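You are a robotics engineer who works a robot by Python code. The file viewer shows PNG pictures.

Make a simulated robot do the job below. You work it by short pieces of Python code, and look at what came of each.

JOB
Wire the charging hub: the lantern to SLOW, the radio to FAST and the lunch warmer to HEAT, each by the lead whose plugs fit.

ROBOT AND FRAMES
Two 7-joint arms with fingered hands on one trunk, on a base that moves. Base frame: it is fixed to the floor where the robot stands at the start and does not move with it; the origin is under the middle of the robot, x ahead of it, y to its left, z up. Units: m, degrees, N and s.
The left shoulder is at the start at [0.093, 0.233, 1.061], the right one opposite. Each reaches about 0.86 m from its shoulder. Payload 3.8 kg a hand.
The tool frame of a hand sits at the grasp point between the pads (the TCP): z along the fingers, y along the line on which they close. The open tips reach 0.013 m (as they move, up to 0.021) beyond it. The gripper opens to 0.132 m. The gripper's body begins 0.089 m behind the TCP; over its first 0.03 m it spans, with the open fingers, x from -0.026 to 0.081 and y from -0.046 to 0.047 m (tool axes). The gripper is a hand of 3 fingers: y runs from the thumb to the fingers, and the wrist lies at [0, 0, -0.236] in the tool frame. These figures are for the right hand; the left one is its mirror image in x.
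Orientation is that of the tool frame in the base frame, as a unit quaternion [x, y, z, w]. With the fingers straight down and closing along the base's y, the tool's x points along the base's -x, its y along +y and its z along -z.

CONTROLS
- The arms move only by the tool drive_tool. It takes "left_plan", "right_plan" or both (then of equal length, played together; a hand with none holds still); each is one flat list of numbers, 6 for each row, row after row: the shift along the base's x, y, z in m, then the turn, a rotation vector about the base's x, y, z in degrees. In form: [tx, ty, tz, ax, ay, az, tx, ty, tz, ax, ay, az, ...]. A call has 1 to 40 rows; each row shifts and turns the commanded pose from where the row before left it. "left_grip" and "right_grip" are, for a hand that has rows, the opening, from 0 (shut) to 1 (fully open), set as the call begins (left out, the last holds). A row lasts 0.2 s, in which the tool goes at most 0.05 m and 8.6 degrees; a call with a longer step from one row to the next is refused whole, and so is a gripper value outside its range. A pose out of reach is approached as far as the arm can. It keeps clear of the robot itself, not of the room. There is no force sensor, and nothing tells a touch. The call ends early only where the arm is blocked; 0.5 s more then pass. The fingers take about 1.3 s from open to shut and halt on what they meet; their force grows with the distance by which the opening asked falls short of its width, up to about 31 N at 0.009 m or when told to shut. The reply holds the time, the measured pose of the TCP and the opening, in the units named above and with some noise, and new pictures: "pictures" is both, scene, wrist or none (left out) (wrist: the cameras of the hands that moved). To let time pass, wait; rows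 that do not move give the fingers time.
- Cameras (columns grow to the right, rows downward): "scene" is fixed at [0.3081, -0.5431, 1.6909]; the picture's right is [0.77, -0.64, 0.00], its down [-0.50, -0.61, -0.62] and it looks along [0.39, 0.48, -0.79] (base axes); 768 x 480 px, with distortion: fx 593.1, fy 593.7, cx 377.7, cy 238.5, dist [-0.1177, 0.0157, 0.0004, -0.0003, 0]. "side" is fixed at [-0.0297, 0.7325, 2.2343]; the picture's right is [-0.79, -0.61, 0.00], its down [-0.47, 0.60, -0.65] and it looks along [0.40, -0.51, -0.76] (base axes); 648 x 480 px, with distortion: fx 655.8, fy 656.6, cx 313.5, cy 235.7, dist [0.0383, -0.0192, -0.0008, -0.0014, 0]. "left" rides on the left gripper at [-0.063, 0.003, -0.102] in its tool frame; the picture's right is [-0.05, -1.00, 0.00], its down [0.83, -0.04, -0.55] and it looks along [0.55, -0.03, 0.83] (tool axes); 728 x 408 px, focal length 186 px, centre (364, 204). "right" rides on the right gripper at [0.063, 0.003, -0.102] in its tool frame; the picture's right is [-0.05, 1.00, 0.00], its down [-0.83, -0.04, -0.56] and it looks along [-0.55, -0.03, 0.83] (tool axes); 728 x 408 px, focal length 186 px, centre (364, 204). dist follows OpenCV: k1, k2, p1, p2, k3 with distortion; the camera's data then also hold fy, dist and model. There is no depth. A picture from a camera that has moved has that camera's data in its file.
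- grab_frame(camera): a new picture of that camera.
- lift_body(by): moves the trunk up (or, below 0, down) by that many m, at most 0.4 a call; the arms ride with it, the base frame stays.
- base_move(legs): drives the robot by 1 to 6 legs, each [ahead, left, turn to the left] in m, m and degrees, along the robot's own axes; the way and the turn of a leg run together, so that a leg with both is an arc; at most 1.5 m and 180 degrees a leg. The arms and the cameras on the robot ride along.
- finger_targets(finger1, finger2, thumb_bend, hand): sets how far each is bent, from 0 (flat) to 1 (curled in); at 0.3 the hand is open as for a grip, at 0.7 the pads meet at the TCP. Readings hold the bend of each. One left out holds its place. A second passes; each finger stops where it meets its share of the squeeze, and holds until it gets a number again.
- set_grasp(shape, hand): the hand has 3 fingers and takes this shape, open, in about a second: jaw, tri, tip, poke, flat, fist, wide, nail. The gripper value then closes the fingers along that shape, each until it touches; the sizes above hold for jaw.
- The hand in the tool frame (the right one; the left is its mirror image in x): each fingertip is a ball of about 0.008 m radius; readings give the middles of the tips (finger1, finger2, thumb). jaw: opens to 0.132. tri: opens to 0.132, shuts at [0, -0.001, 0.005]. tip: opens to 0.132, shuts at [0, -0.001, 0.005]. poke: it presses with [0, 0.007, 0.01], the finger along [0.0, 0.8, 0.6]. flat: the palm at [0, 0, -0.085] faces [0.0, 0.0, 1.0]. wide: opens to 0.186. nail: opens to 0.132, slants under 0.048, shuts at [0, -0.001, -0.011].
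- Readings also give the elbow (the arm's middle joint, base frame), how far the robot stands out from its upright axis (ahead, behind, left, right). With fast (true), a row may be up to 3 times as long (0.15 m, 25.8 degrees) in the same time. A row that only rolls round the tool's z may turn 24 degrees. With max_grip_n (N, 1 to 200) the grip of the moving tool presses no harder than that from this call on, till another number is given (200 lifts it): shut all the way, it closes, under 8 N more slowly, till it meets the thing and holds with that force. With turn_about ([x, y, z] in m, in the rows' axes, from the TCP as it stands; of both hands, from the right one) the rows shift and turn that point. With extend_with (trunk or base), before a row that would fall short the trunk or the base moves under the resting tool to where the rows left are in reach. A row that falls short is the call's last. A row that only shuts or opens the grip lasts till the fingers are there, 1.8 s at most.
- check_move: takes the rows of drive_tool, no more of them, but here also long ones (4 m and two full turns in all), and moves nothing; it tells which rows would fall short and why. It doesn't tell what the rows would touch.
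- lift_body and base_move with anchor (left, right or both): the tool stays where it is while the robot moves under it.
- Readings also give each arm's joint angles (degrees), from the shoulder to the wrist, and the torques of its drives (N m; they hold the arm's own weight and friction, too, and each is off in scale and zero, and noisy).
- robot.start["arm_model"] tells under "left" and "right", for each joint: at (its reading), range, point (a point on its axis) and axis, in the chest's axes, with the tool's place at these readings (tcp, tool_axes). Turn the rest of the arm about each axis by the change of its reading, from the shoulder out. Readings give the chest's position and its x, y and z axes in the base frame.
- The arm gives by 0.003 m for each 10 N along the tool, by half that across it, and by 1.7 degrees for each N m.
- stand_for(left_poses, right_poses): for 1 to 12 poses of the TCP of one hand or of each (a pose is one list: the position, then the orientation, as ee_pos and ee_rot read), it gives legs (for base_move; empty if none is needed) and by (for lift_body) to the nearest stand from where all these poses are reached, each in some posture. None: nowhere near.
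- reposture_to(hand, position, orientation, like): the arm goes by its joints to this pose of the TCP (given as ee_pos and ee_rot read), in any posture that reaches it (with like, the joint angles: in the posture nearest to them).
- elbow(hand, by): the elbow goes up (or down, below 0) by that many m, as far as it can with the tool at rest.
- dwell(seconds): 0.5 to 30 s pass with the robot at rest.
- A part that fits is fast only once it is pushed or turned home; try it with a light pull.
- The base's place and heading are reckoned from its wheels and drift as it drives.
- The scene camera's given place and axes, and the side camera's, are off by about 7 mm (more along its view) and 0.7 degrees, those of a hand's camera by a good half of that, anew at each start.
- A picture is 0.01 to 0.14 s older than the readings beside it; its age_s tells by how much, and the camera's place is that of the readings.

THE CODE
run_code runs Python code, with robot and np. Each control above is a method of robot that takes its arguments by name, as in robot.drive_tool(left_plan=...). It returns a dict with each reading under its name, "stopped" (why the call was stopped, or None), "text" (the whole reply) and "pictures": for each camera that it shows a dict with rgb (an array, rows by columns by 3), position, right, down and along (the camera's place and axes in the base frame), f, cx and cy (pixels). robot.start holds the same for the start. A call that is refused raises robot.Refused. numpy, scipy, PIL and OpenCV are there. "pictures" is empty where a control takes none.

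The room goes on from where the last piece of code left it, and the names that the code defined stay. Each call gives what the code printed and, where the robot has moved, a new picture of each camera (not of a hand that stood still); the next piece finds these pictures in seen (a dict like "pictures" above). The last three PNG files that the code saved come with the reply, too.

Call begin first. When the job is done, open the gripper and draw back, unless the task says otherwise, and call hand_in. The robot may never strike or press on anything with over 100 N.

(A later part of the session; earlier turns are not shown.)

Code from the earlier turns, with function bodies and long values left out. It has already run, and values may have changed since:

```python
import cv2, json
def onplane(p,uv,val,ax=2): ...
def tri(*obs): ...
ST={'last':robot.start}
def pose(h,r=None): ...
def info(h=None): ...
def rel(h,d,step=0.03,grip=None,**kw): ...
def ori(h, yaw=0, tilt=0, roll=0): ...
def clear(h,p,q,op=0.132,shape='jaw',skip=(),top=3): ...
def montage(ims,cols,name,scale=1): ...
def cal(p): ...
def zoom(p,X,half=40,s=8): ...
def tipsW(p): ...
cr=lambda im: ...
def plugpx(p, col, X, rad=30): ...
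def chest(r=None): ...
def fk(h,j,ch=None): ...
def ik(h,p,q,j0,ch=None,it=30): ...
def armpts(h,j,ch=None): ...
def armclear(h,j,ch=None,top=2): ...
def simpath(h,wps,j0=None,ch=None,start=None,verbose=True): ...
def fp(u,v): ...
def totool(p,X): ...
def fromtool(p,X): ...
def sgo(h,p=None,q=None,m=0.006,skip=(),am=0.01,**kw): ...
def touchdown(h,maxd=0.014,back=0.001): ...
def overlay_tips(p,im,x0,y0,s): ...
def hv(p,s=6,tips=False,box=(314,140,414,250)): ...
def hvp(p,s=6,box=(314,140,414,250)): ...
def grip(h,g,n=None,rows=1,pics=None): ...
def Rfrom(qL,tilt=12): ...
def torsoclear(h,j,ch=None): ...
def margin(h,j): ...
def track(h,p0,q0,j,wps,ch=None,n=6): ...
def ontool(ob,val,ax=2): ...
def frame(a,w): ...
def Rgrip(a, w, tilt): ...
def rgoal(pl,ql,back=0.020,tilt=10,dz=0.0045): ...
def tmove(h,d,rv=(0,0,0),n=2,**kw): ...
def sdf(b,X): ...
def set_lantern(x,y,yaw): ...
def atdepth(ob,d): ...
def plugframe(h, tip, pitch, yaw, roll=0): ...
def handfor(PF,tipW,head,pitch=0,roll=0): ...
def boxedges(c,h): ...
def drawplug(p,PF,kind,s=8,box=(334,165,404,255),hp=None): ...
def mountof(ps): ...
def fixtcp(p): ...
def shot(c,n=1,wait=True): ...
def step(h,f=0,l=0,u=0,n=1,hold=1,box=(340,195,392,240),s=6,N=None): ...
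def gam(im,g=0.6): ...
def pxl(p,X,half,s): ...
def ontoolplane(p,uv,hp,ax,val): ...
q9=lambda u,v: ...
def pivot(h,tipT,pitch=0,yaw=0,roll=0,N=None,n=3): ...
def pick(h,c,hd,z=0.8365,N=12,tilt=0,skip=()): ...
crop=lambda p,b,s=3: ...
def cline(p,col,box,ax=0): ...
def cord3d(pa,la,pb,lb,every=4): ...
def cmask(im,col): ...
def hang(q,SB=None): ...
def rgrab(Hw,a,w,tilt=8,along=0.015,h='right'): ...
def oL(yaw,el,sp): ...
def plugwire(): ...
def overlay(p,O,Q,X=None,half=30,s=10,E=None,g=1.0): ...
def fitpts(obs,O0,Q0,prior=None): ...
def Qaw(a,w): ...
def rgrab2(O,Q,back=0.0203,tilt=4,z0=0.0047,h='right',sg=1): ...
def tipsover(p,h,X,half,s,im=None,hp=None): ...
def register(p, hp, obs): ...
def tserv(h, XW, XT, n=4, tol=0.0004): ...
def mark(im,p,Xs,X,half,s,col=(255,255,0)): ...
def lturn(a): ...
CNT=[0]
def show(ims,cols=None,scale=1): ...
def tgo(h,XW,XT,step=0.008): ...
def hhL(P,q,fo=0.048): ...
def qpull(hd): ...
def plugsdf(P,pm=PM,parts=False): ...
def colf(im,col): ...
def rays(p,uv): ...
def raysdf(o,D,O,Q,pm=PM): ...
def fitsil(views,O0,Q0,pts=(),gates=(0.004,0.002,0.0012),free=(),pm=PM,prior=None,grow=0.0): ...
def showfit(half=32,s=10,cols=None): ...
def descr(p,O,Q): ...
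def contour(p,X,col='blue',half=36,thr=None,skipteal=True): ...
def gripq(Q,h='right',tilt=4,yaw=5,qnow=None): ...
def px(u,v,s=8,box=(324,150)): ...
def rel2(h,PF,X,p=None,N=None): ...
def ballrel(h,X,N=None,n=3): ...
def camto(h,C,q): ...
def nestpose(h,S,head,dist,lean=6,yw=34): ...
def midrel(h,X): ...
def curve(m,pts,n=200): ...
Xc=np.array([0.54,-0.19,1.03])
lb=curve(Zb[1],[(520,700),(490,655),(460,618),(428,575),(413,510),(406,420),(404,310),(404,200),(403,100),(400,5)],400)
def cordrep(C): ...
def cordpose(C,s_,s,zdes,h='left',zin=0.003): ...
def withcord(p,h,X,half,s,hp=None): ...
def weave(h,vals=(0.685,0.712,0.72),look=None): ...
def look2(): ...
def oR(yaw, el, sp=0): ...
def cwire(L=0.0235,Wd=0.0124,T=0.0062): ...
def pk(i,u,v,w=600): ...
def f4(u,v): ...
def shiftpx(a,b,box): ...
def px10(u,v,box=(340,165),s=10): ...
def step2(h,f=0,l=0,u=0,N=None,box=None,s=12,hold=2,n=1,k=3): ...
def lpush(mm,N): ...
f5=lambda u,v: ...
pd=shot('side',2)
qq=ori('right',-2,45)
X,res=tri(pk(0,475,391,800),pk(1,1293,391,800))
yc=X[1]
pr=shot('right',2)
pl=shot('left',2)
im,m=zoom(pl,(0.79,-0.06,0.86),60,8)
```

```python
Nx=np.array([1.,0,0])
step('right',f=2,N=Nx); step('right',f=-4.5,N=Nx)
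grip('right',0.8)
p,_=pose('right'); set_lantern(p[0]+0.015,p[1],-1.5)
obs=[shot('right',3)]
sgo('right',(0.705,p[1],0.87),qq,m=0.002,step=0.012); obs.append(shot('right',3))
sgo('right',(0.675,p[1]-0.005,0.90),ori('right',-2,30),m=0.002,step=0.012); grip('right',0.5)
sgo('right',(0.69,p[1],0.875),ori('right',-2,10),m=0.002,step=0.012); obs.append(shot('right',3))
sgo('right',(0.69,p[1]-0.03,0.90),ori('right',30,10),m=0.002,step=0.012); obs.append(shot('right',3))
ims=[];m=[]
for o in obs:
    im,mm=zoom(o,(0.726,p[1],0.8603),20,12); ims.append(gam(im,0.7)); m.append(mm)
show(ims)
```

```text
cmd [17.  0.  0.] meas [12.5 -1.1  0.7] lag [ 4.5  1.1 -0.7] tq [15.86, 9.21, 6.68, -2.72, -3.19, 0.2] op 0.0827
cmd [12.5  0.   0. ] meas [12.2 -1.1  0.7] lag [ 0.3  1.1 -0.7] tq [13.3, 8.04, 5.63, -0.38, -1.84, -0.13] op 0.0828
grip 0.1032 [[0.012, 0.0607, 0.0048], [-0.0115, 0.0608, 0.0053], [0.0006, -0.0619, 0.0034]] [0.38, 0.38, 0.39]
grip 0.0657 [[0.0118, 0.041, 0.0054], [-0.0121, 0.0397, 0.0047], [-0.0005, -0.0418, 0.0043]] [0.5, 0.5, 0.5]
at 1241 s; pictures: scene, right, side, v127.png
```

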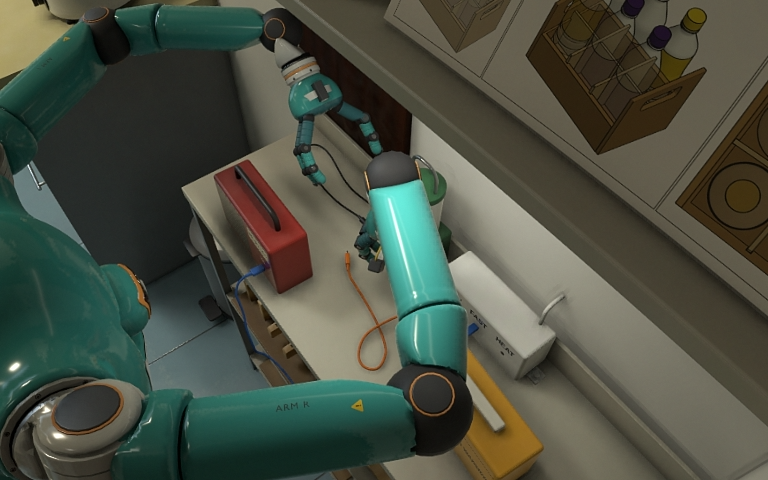

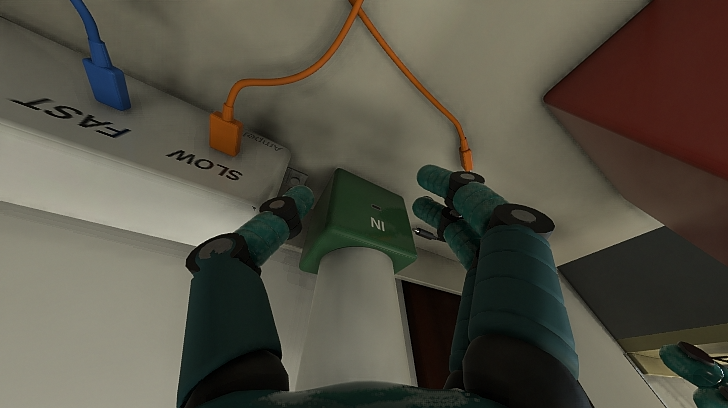

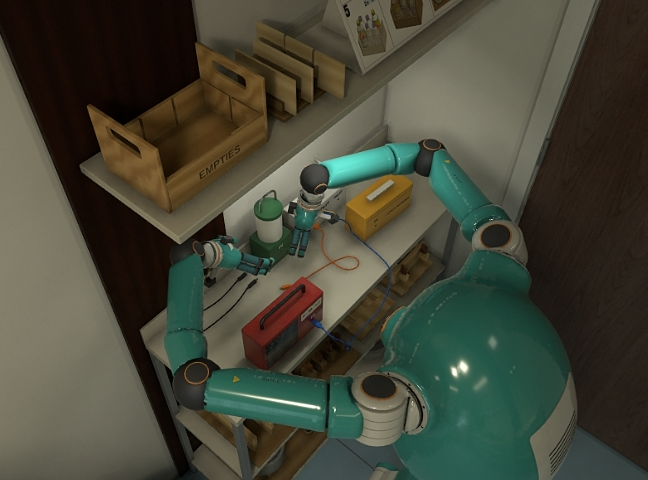

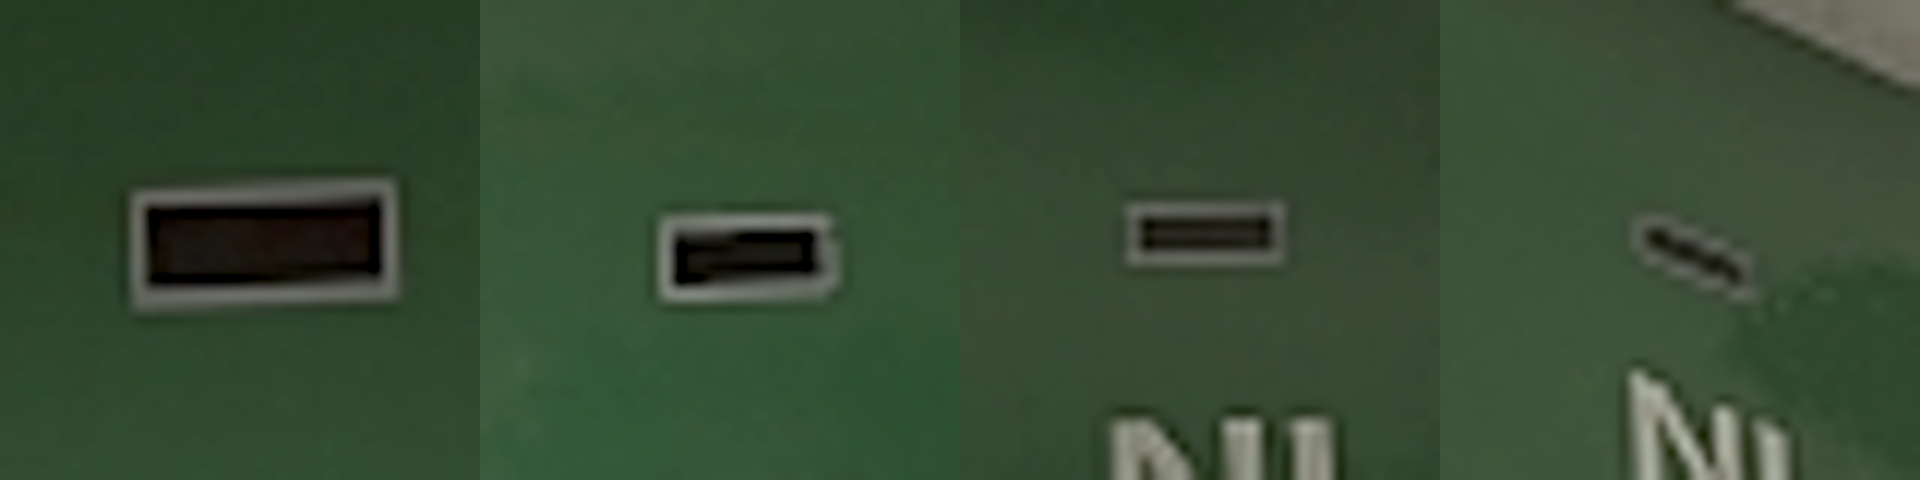

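```python
oo=[pk(0,264,244,480),pk(1,746,257,480),pk(2,1206,232,480),pk(3,1694,255,480)]
LIN,res=tri(*oo); print(LIN,res)
LOBS=obs
# face direction from the bottom edge in view 0/1
im0,m0=zoom(obs[1],(0.726,-0.098,0.86),90,5)
print(onplane(cal(obs[3]),(466,158),0.825))
sgo('right',(0.665,-0.075,0.88),ori('right',55,0),m=0.002)
grip('right',0.25,12)
pP=shot('right',3)
im,m=zoom(pP,(0.655,-0.05,0.825),45,10); show([gam(im0,0.8),gam(im,0.8)])
```

```text
[ 0.7254 -0.0988  0.8603] [[-0.6, 0.2], [-0.6, -0.5], [0.7, 0.8], [0.3, -0.3]]
[ 0.6554 -0.0343  0.825 ]
grip 0.0322 [[0.0118, 0.0251, 0.0058], [-0.0119, 0.024, 0.0062], [-0.0003, -0.0263, 0.0037]] [0.6, 0.6, 0.6]
at 1245 s; pictures: scene, right, side, v128.png
```

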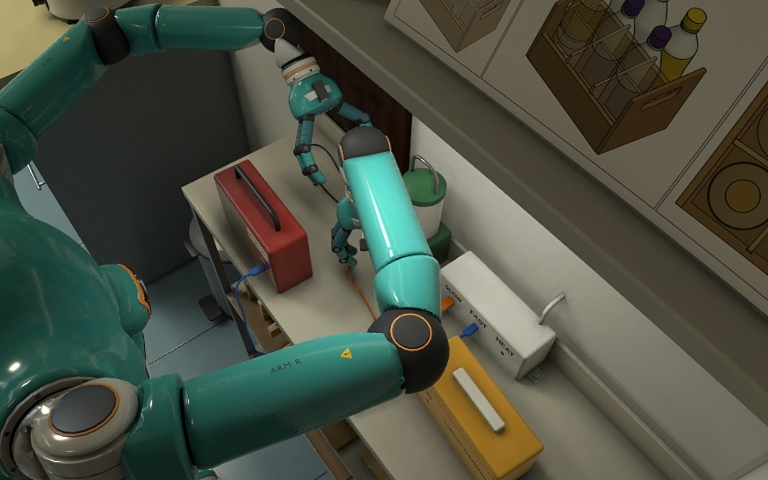

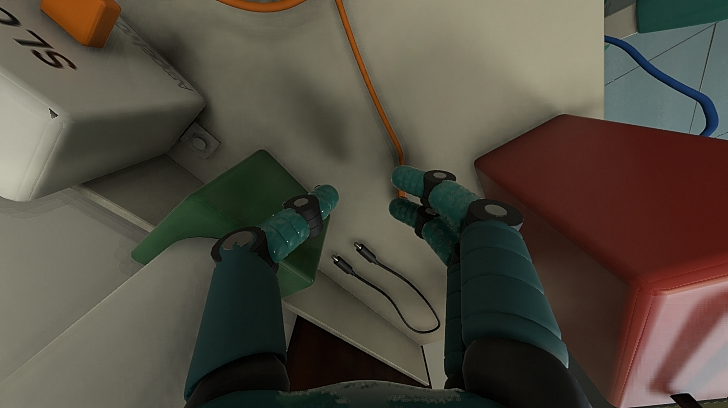

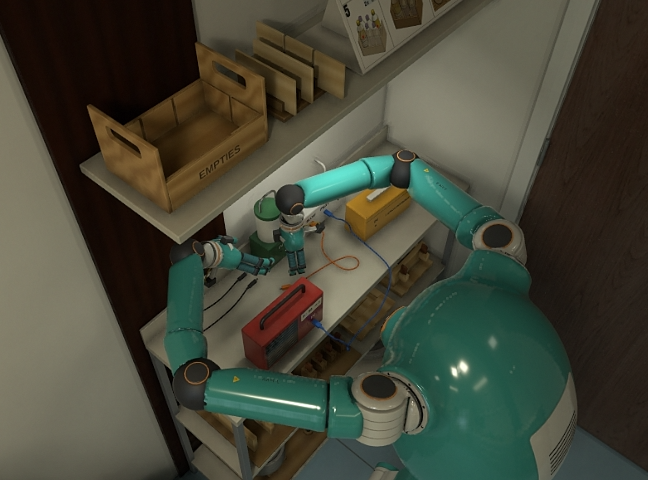

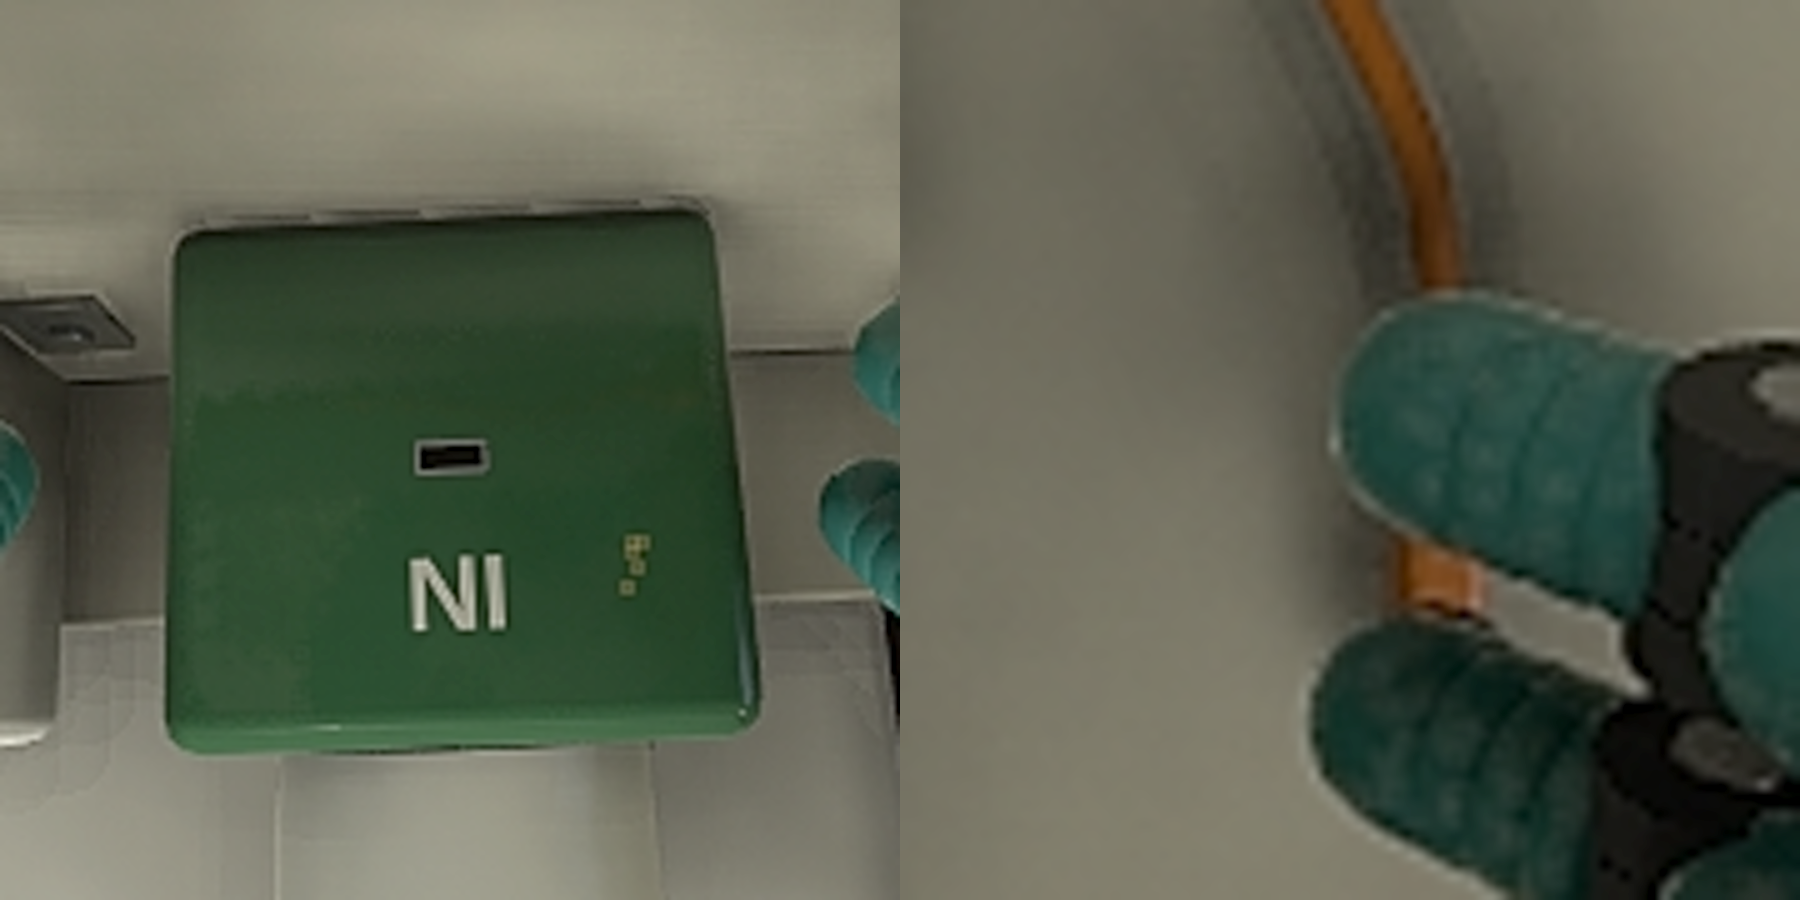

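```python
a=onplane(*m0(230,228),0.8205); b=onplane(*m0(660,210),0.8205); d=b-a; HL=np.degrees(np.arctan2(d[1],d[0]))-90; print(a,b,HL)
set_lantern(LIN[0]+0.039,LIN[1]-0.001,HL)
grip('left',0.17)
sgo('left',(0.70,0.10,1.05),ori('left',-92,40))
print(clear('right',(0.655,-0.036,0.8365),ori('right',50,0),0.033))
sgo('right',(0.655,-0.038,0.86),ori('right',50,0),m=0.002)
pP=shot('right',3)
im,m=zoom(pP,(0.655,-0.036,0.825),40,12); show([gam(im,0.8)])
```

```text
[ 0.7257 -0.1326  0.8205] [ 0.7294 -0.0629  0.8205] -3.010626922253806
grip 0.0217 [[-0.0121, 0.0185, 0.0054], [0.0112, 0.0186, 0.0052], [0.0, -0.02, 0.0039]] [0.64, 0.63, 0.64]
[(0.005, 'table'), (0.0059, 'radio'), (0.024, 'lbase')]
goto err right [-0.0008  0.003   0.0014] 0.44498502500175563
at 1250 s; pictures: scene, right, left, side, v129.png
```

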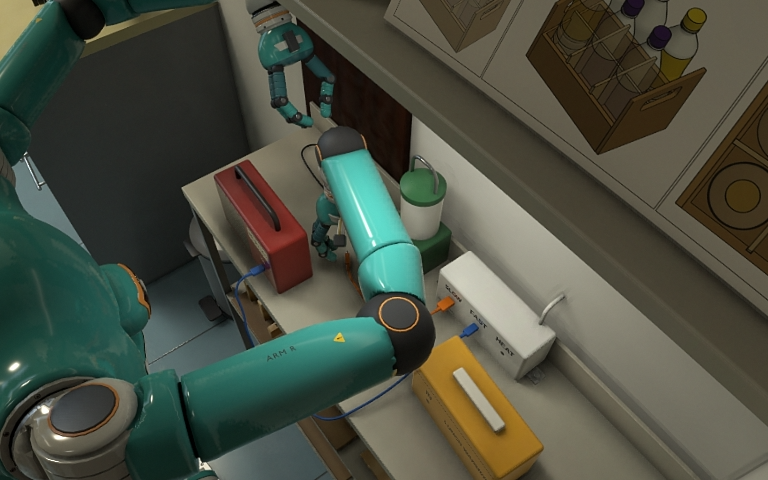

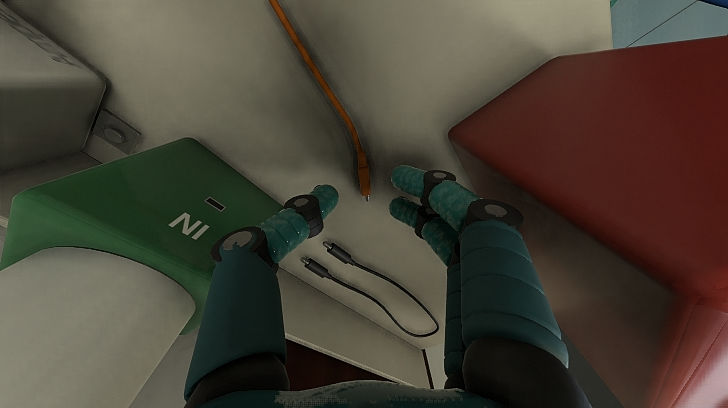

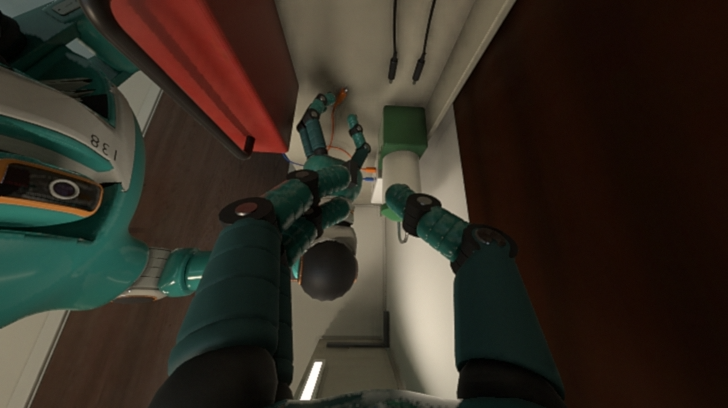

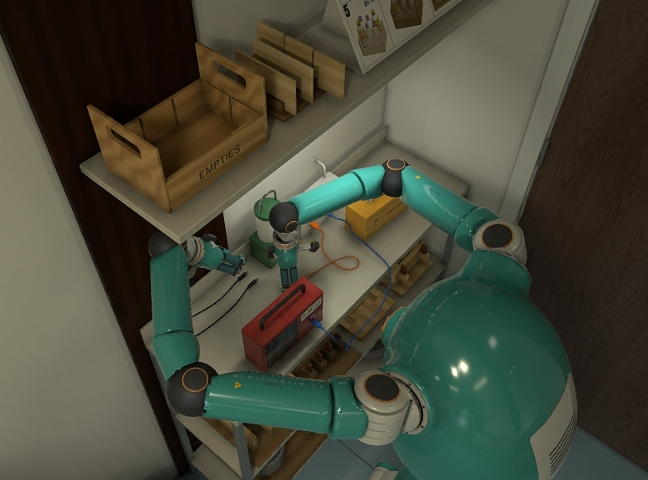

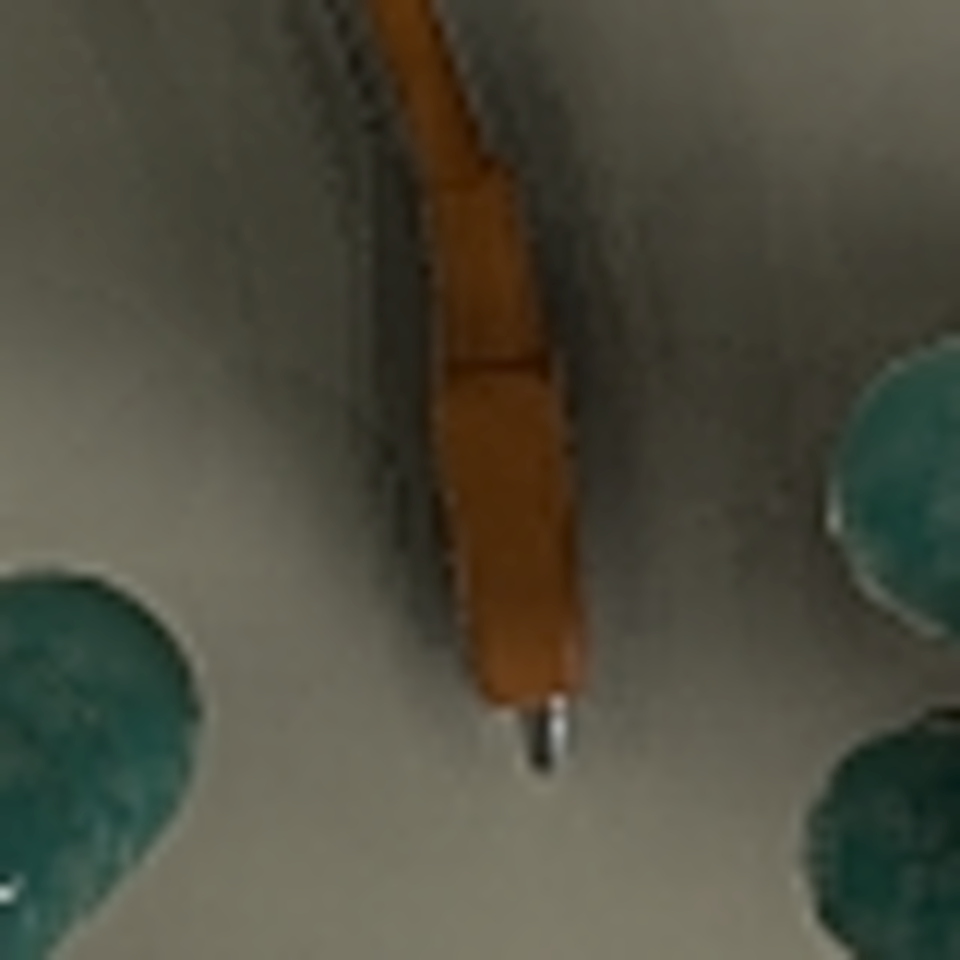

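```python
a=onplane(*m(497,400),0.831); b=onplane(*m(532,700),0.831); d=b-a; hd=np.degrees(np.arctan2(d[1],d[0])); c=(a+b)/2; print(a,b,np.linalg.norm(d),hd)
grip('right',0.2,12)
print(clear('right',(c[0],c[1],0.8365),ori('right',hd,0),0.027))
p0,p1=pick('right',c,hd,skip=('radio',))
show([gam(hv(p0),0.7),gam(hv(p1),0.7)])
```

```text
[ 0.6487 -0.0427  0.831 ] [ 0.6615 -0.0252  0.831 ] 0.02174753733855651 53.82484517485142
grip 0.027 [[0.0125, 0.0205, 0.0049], [-0.0113, 0.0201, 0.0055], [-0.0006, -0.0222, 0.0035]] [0.62, 0.62, 0.62]
[(0.005, 'table'), (0.0062, 'radio'), (0.0236, 'lbase')]
[-0.0014 -0.0011 -0.0017]
grip 0.0058 [[0.0121, 0.0083, 0.005], [-0.012, 0.0101, 0.0043], [0.0002, -0.0102, 0.0032]] [0.7, 0.69, 0.68]
at 1257 s; pictures: scene, right, side, v130.png
```

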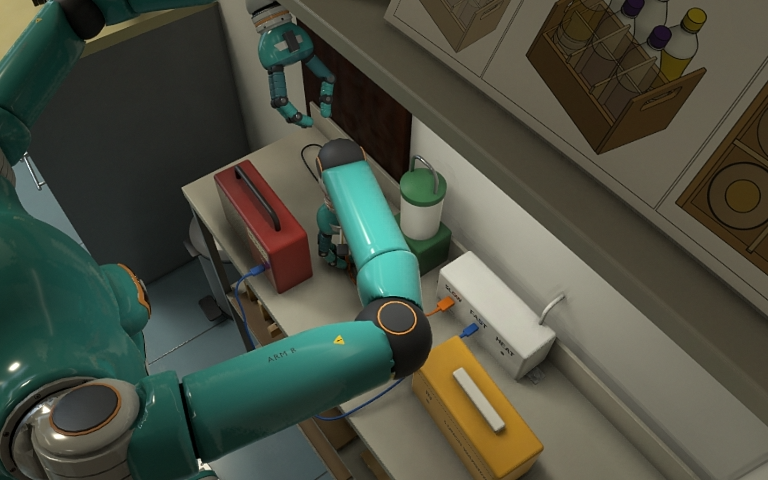

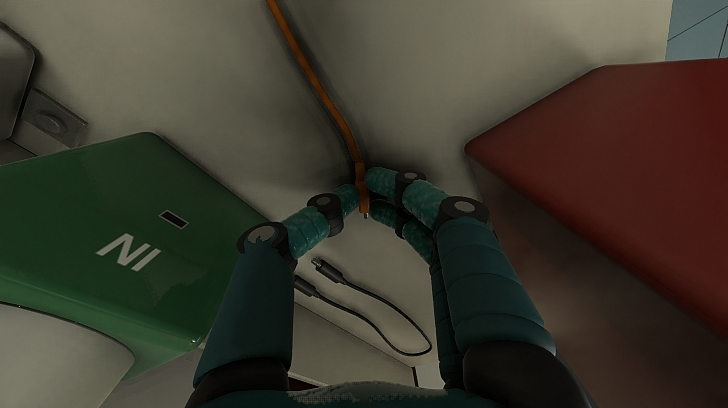

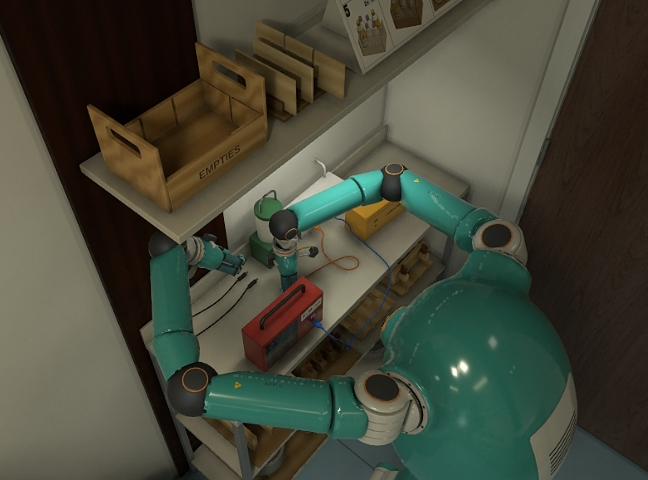

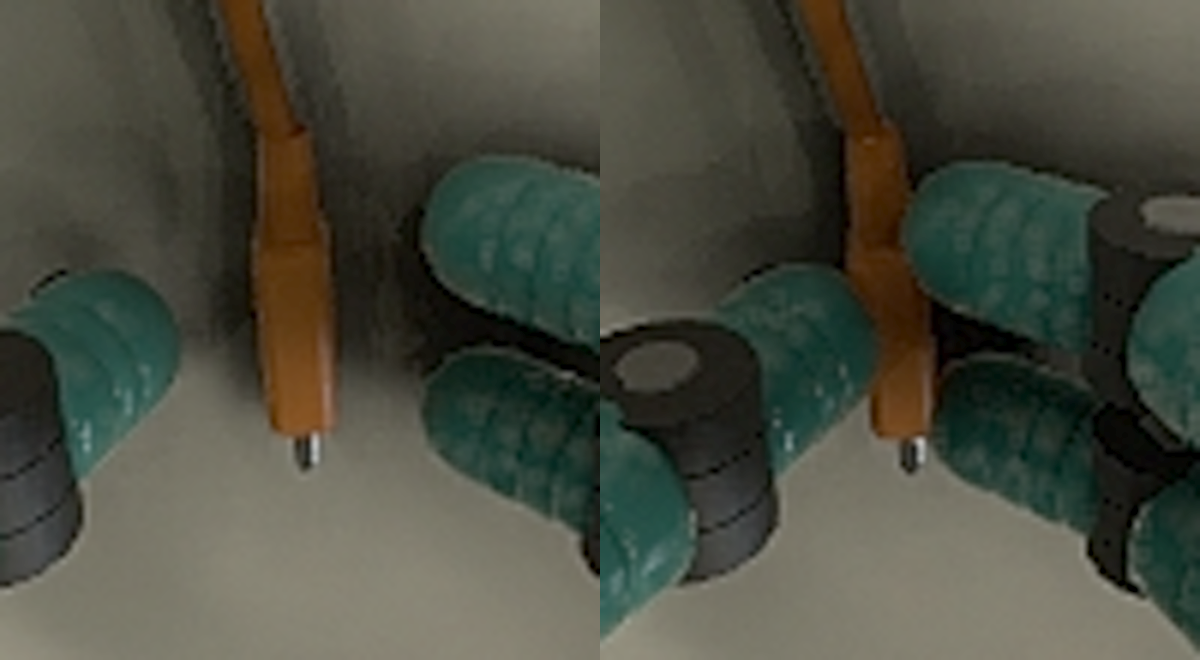

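```python
rel('right',(0,-0.004,0.02),step=0.008)
sgo('right',(0.645,-0.09,0.90),ori('right',45,0),step=0.015,m=0.002)
sgo('right',(0.62,-0.15,0.96),ori('right',20,0),step=0.015)
pr=shot('right',2); pl=shot('left',2); show([pr['rgb'],pl['rgb']]); print(ST['last']['right_opening'])
pd=shot('side',2); im,_=zoom(pd,(0.6,-0.18,0.88),70,6); show([gam(im,0.8),gam(hv(pr),0.7)])
```

```text
goto err right [-0.0002  0.002  -0.0028] 0.49511616318228074
0.0058
Traceback (most recent call last):
  File "code295", line 5, in <module>
    pd=shot('side',2); im,_=zoom(pd,(0.6,-0.18,0.88),70,6); show([gam(im,0.8),gam(hv(pr),0.7)])
                                                            ~~~~^^^^^^^^^^^^^^^^^^^^^^^^^^^^^^^
  File "code138", line 5, in show
    montage(ims,cols or len(ims),'v%03d.png'%CNT[0],scale)
    ~~~~~~~^^^^^^^^^^^^^^^^^^^^^^^^^^^^^^^^^^^^^^^^^^^^^^^
  File "code10", line 21, in montage
    save(np.vstack([np.hstack(ims[i:i+cols]) for i in range(0,len(ims),cols)]),name,None,scale)
                    ~~~~~~~~~^^^^^^^^^^^^^^^
ValueError: all the input array dimensions except for the concatenation axis must match exactly, but along dimension 0, the array at index 0 has size 840 and the array at index 1 has size 660
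at 1263 s; pictures: scene, right, side, v131.png
```

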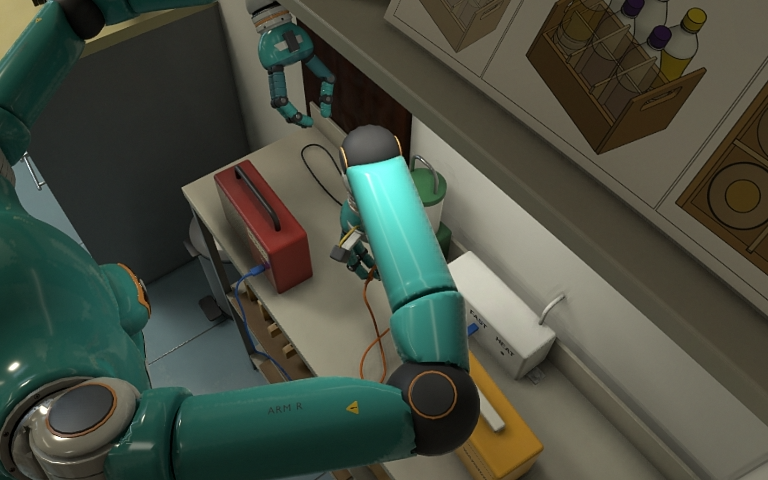

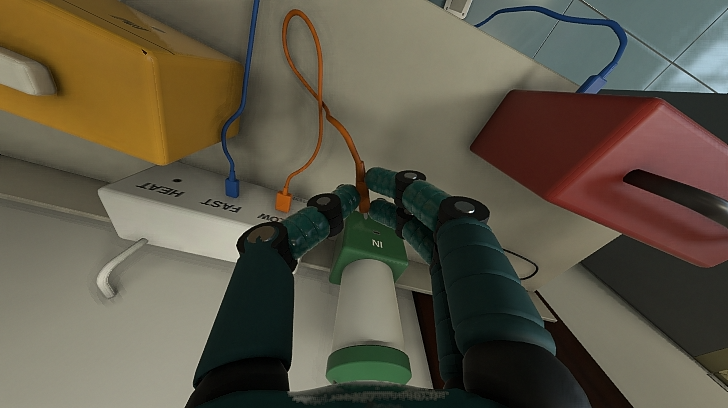

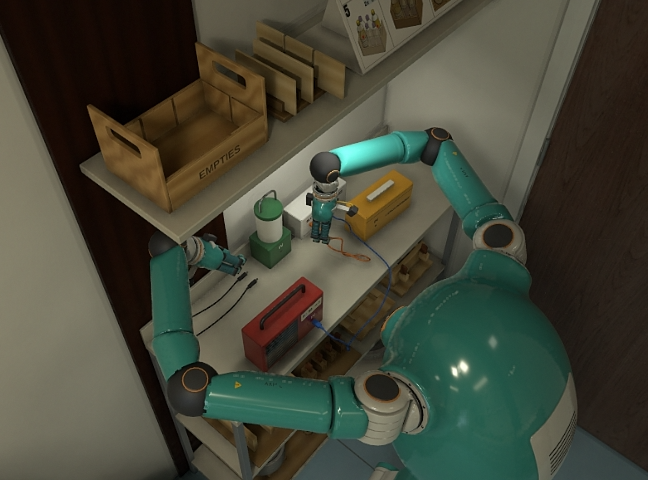

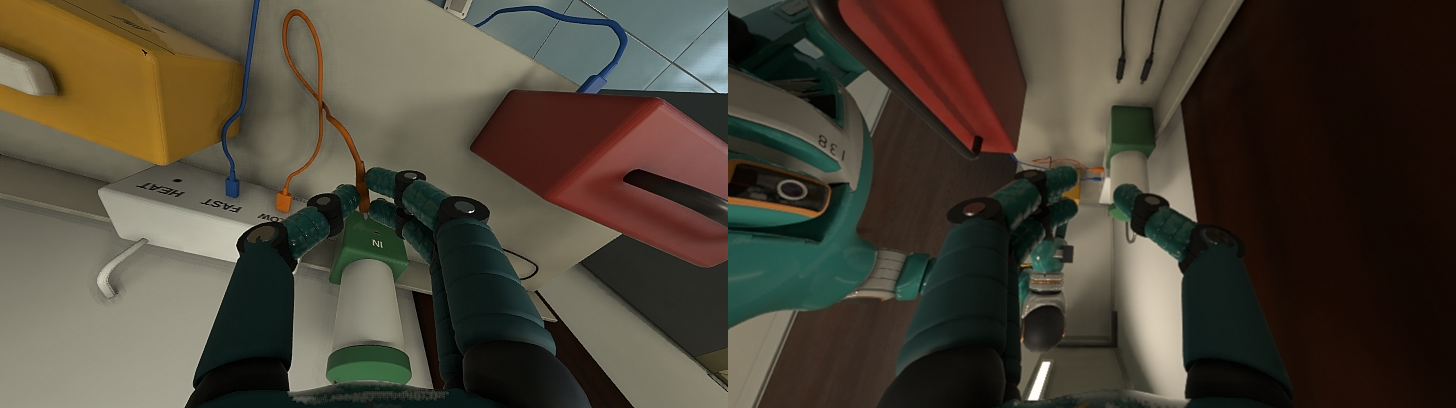

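```python
def show(ims,cols=None,scale=1):
    CNT[0]+=1; ims=ims if isinstance(ims,list) else [ims]
    H=max(i.shape[0] for i in ims); 
    if cols is None: ims=[cv2.copyMakeBorder(i,0,H-i.shape[0],0,0,cv2.BORDER_CONSTANT) for i in ims]
    else:
        Wd=max(i.shape[1] for i in ims); ims=[cv2.copyMakeBorder(i,0,H-i.shape[0],0,Wd-i.shape[1],cv2.BORDER_CONSTANT) for i in ims]
    montage(ims,cols or len(ims),'v%03d.png'%CNT[0],scale)
sgo('right',(0.61,-0.16,1.03),ori('right',0,0),step=0.012)
print(simpath('left',[((0.60,-0.02,1.06),ori('left',-90,60))]))
sgo('left',(0.60,-0.02,1.06),ori('left',-90,60))
pr=shot('right',2); pl=shot('left',2); show([cv2.resize(pl['rgb'],None,fx=2,fy=2,interpolation=cv2.INTER_CUBIC)]); print(ST['last']['right_opening']); info()
```

```text
goto err right [-0.0001 -0.0005  0.0035] 0.47247042434881015
left [ 0.6  -0.02  1.06] j [ 100.   68.  -66.  112.  130.  -39. -129.] err 0.000 arm (0.085, 'wall') hand [(0.054, 'rhandle')] elb [0.45 0.44 1.16]
(array([  99.7306,   68.3237,  -66.2679,  111.7259,  129.8984,  -39.4666,
       -129.3336]), np.float64(5.4667393801919985e-06), (0.085, 'wall'))
0.0058
left pos [ 0.6004 -0.0174  1.0598] z [ 0.0051 -0.8643 -0.503 ] y [-1.     -0.0046 -0.0023] open 0.0219 bend [0.63, 0.63, 0.64] 
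   j [99.7, 68.7, -65.7, 112.3, 128.8, -39.6, -128.0] elb [0.455, 0.4497, 1.163] t 1267.5
right pos [ 0.6101 -0.1605  1.0335] z [ 0.004  0.004 -1.   ] y [0.006 1.    0.004] open 0.0058 bend [0.7, 0.69, 0.68] 
   j [108.8, 64.4, -60.9, 104.5, 103.7, -102.4, -22.3] elb [0.4713, -0.4158, 1.1945] t 1267.5
at 1268 s; pictures: scene, right, left, side, v133.png
```

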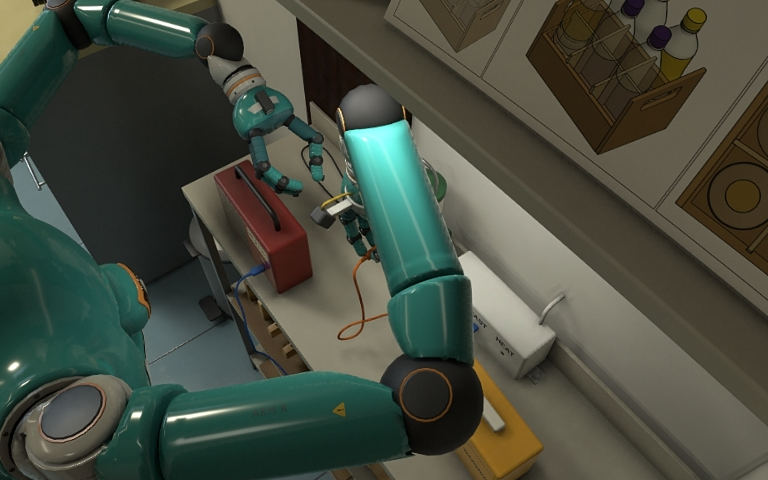

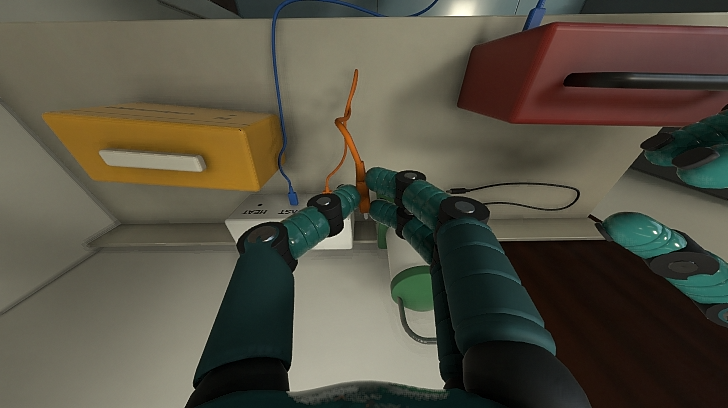

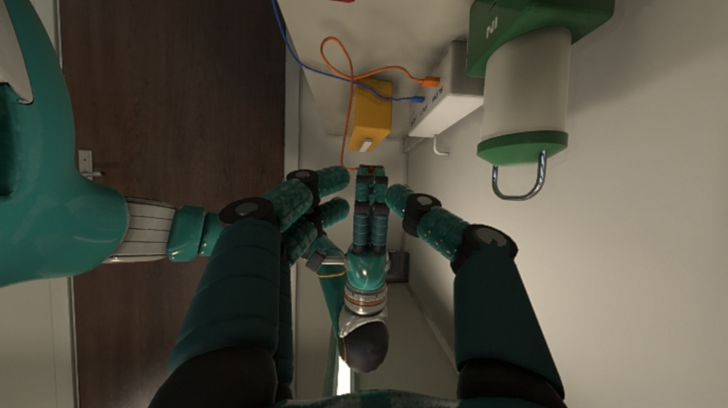

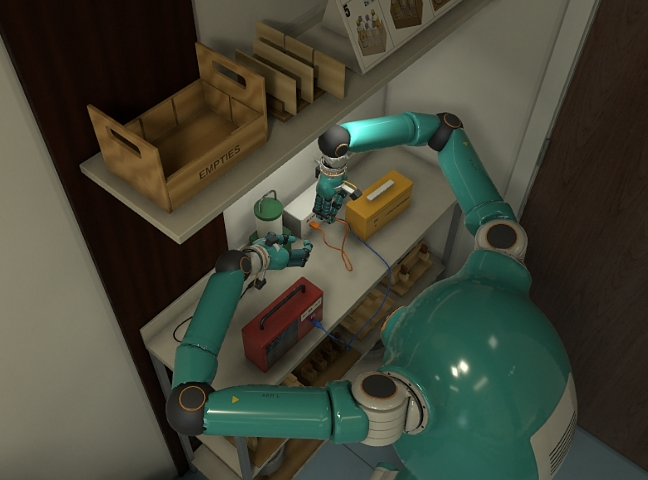

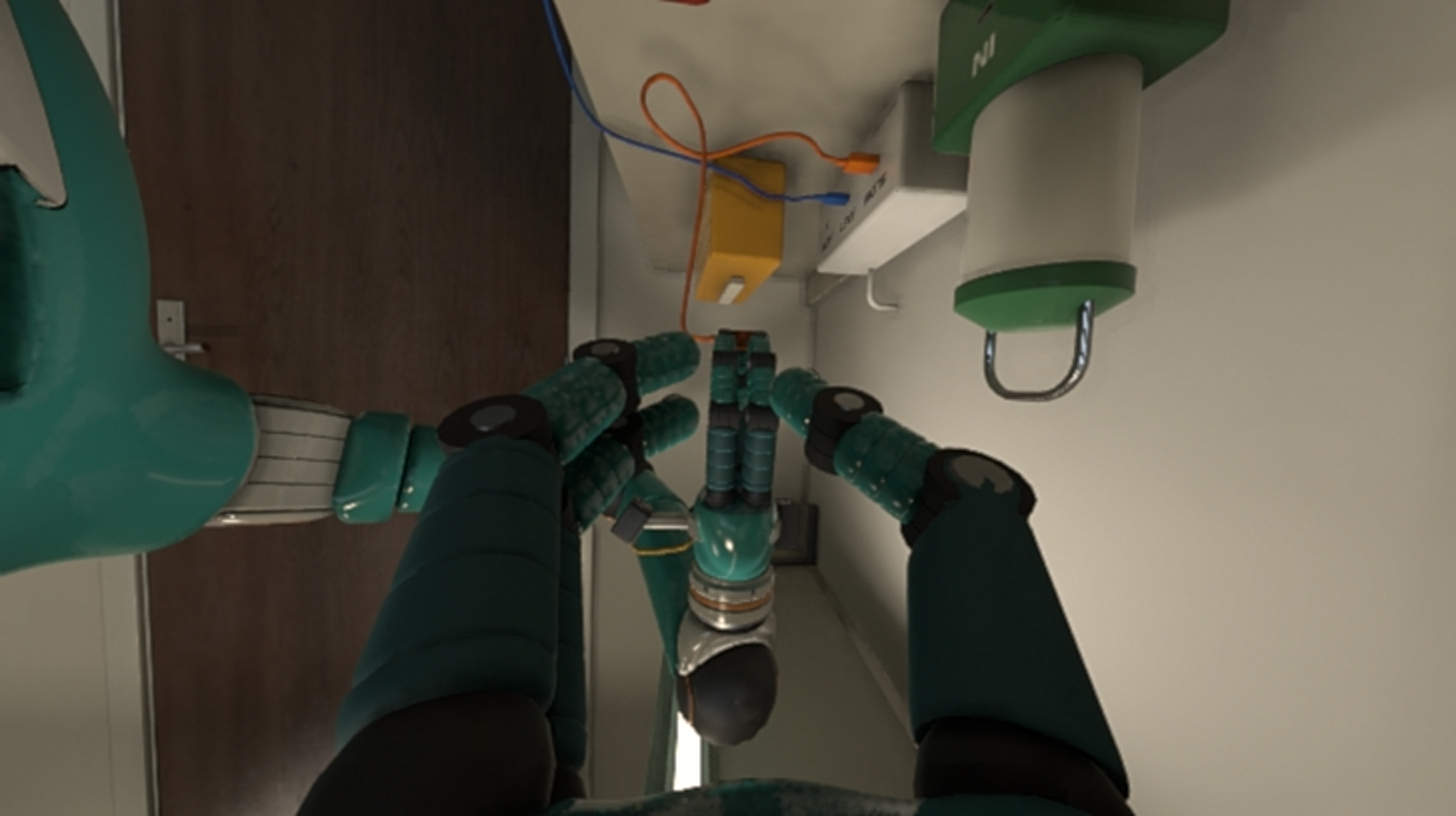

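```python
sgo('right',(0.615,-0.145,1.04),ori('right',8,0),step=0.012)
sgo('left',(0.53,-0.075,1.02),ori('left',-70,78),step=0.02); la=shot('left',3)
sgo('left',(0.60,-0.07,1.0),ori('left',-105,78),step=0.02); lb=shot('left',3)
Xc=np.array([0.578,-0.16,1.0])
ia,ma=zoom(la,Xc,70,6); ib,mb=zoom(lb,Xc,70,6); show([gam(ia,0.7),gam(ib,0.7)]); info()
```

```text
Traceback (most recent call last):
  File "code297", line 3, in <module>
    sgo('left',(0.60,-0.07,1.0),ori('left',-105,78),step=0.02); lb=shot('left',3)
    ~~~^^^^^^^^^^^^^^^^^^^^^^^^^^^^^^^^^^^^^^^^^^^^^^^^^^^^^^^
  File "code38", line 7, in sgo
    if c[0]<m: raise Exception('too close %s'%(c,))
               ^^^^^^^^^^^^^^^^^^^^^^^^^^^^^^^^^^^^
Exception: too close (-0.0239, 'rhandle')
at 1271 s; pictures: scene, right, left, side
```

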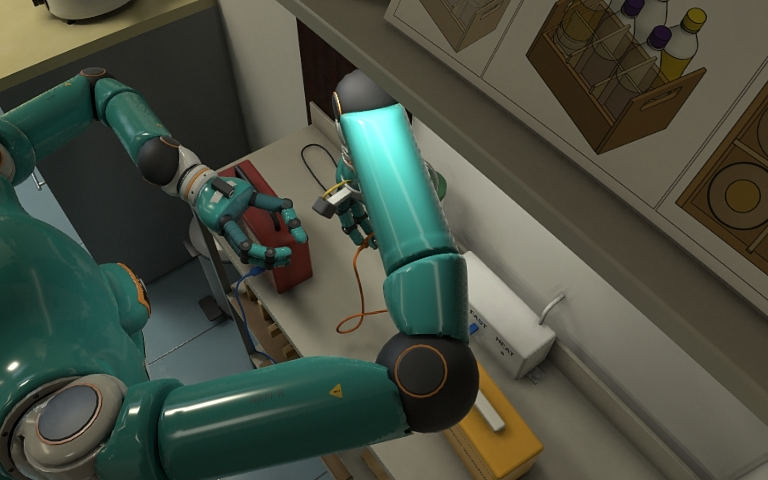

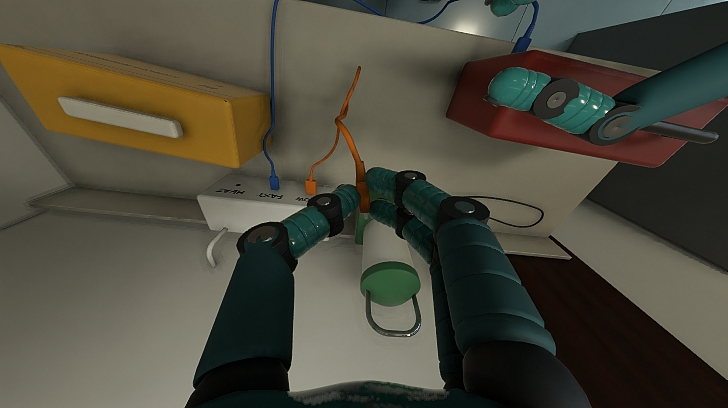

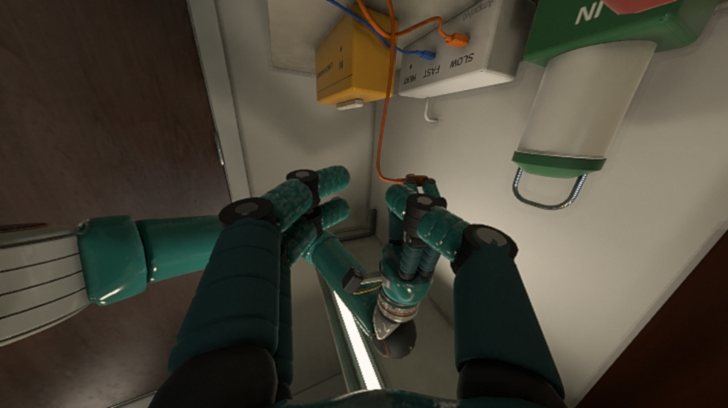

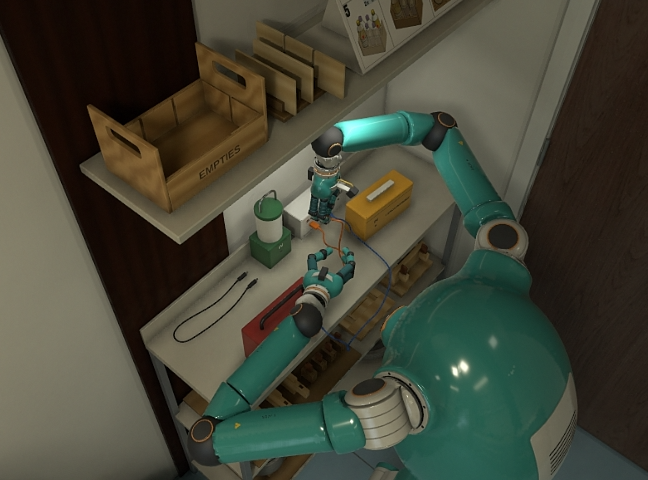

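```python
sgo('left',(0.54,-0.0,1.08),ori('left',-80,62),step=0.02)
sgo('right',(0.60,-0.12,1.06),ori('right',45,0),step=0.012)
a=shot('side',1)
sgo('right',(0.58,-0.12,1.065),ori('right',95,0),step=0.012)
b=shot('side',1); lb=shot('left',2); ps=shot('scene',2)
show([gam(zoom(a,(0.6,-0.18,0.92),60,6)[0],0.8),gam(zoom(b,(0.6,-0.18,0.92),60,6)[0],0.8)]); info('right')
```

```text
right pos [ 0.5797 -0.1186  1.0673] z [-0.0002  0.0057 -1.    ] y [-0.9965 -0.0834 -0.0002] open 0.0054 bend [0.7, 0.68, 0.68] 
   j [119.0, 61.8, -65.4, 106.2, 110.8, -101.4, -110.0] elb [0.4781, -0.3921, 1.2301] t 1278.1
at 1278 s; pictures: scene, right, left, side, v134.png
```

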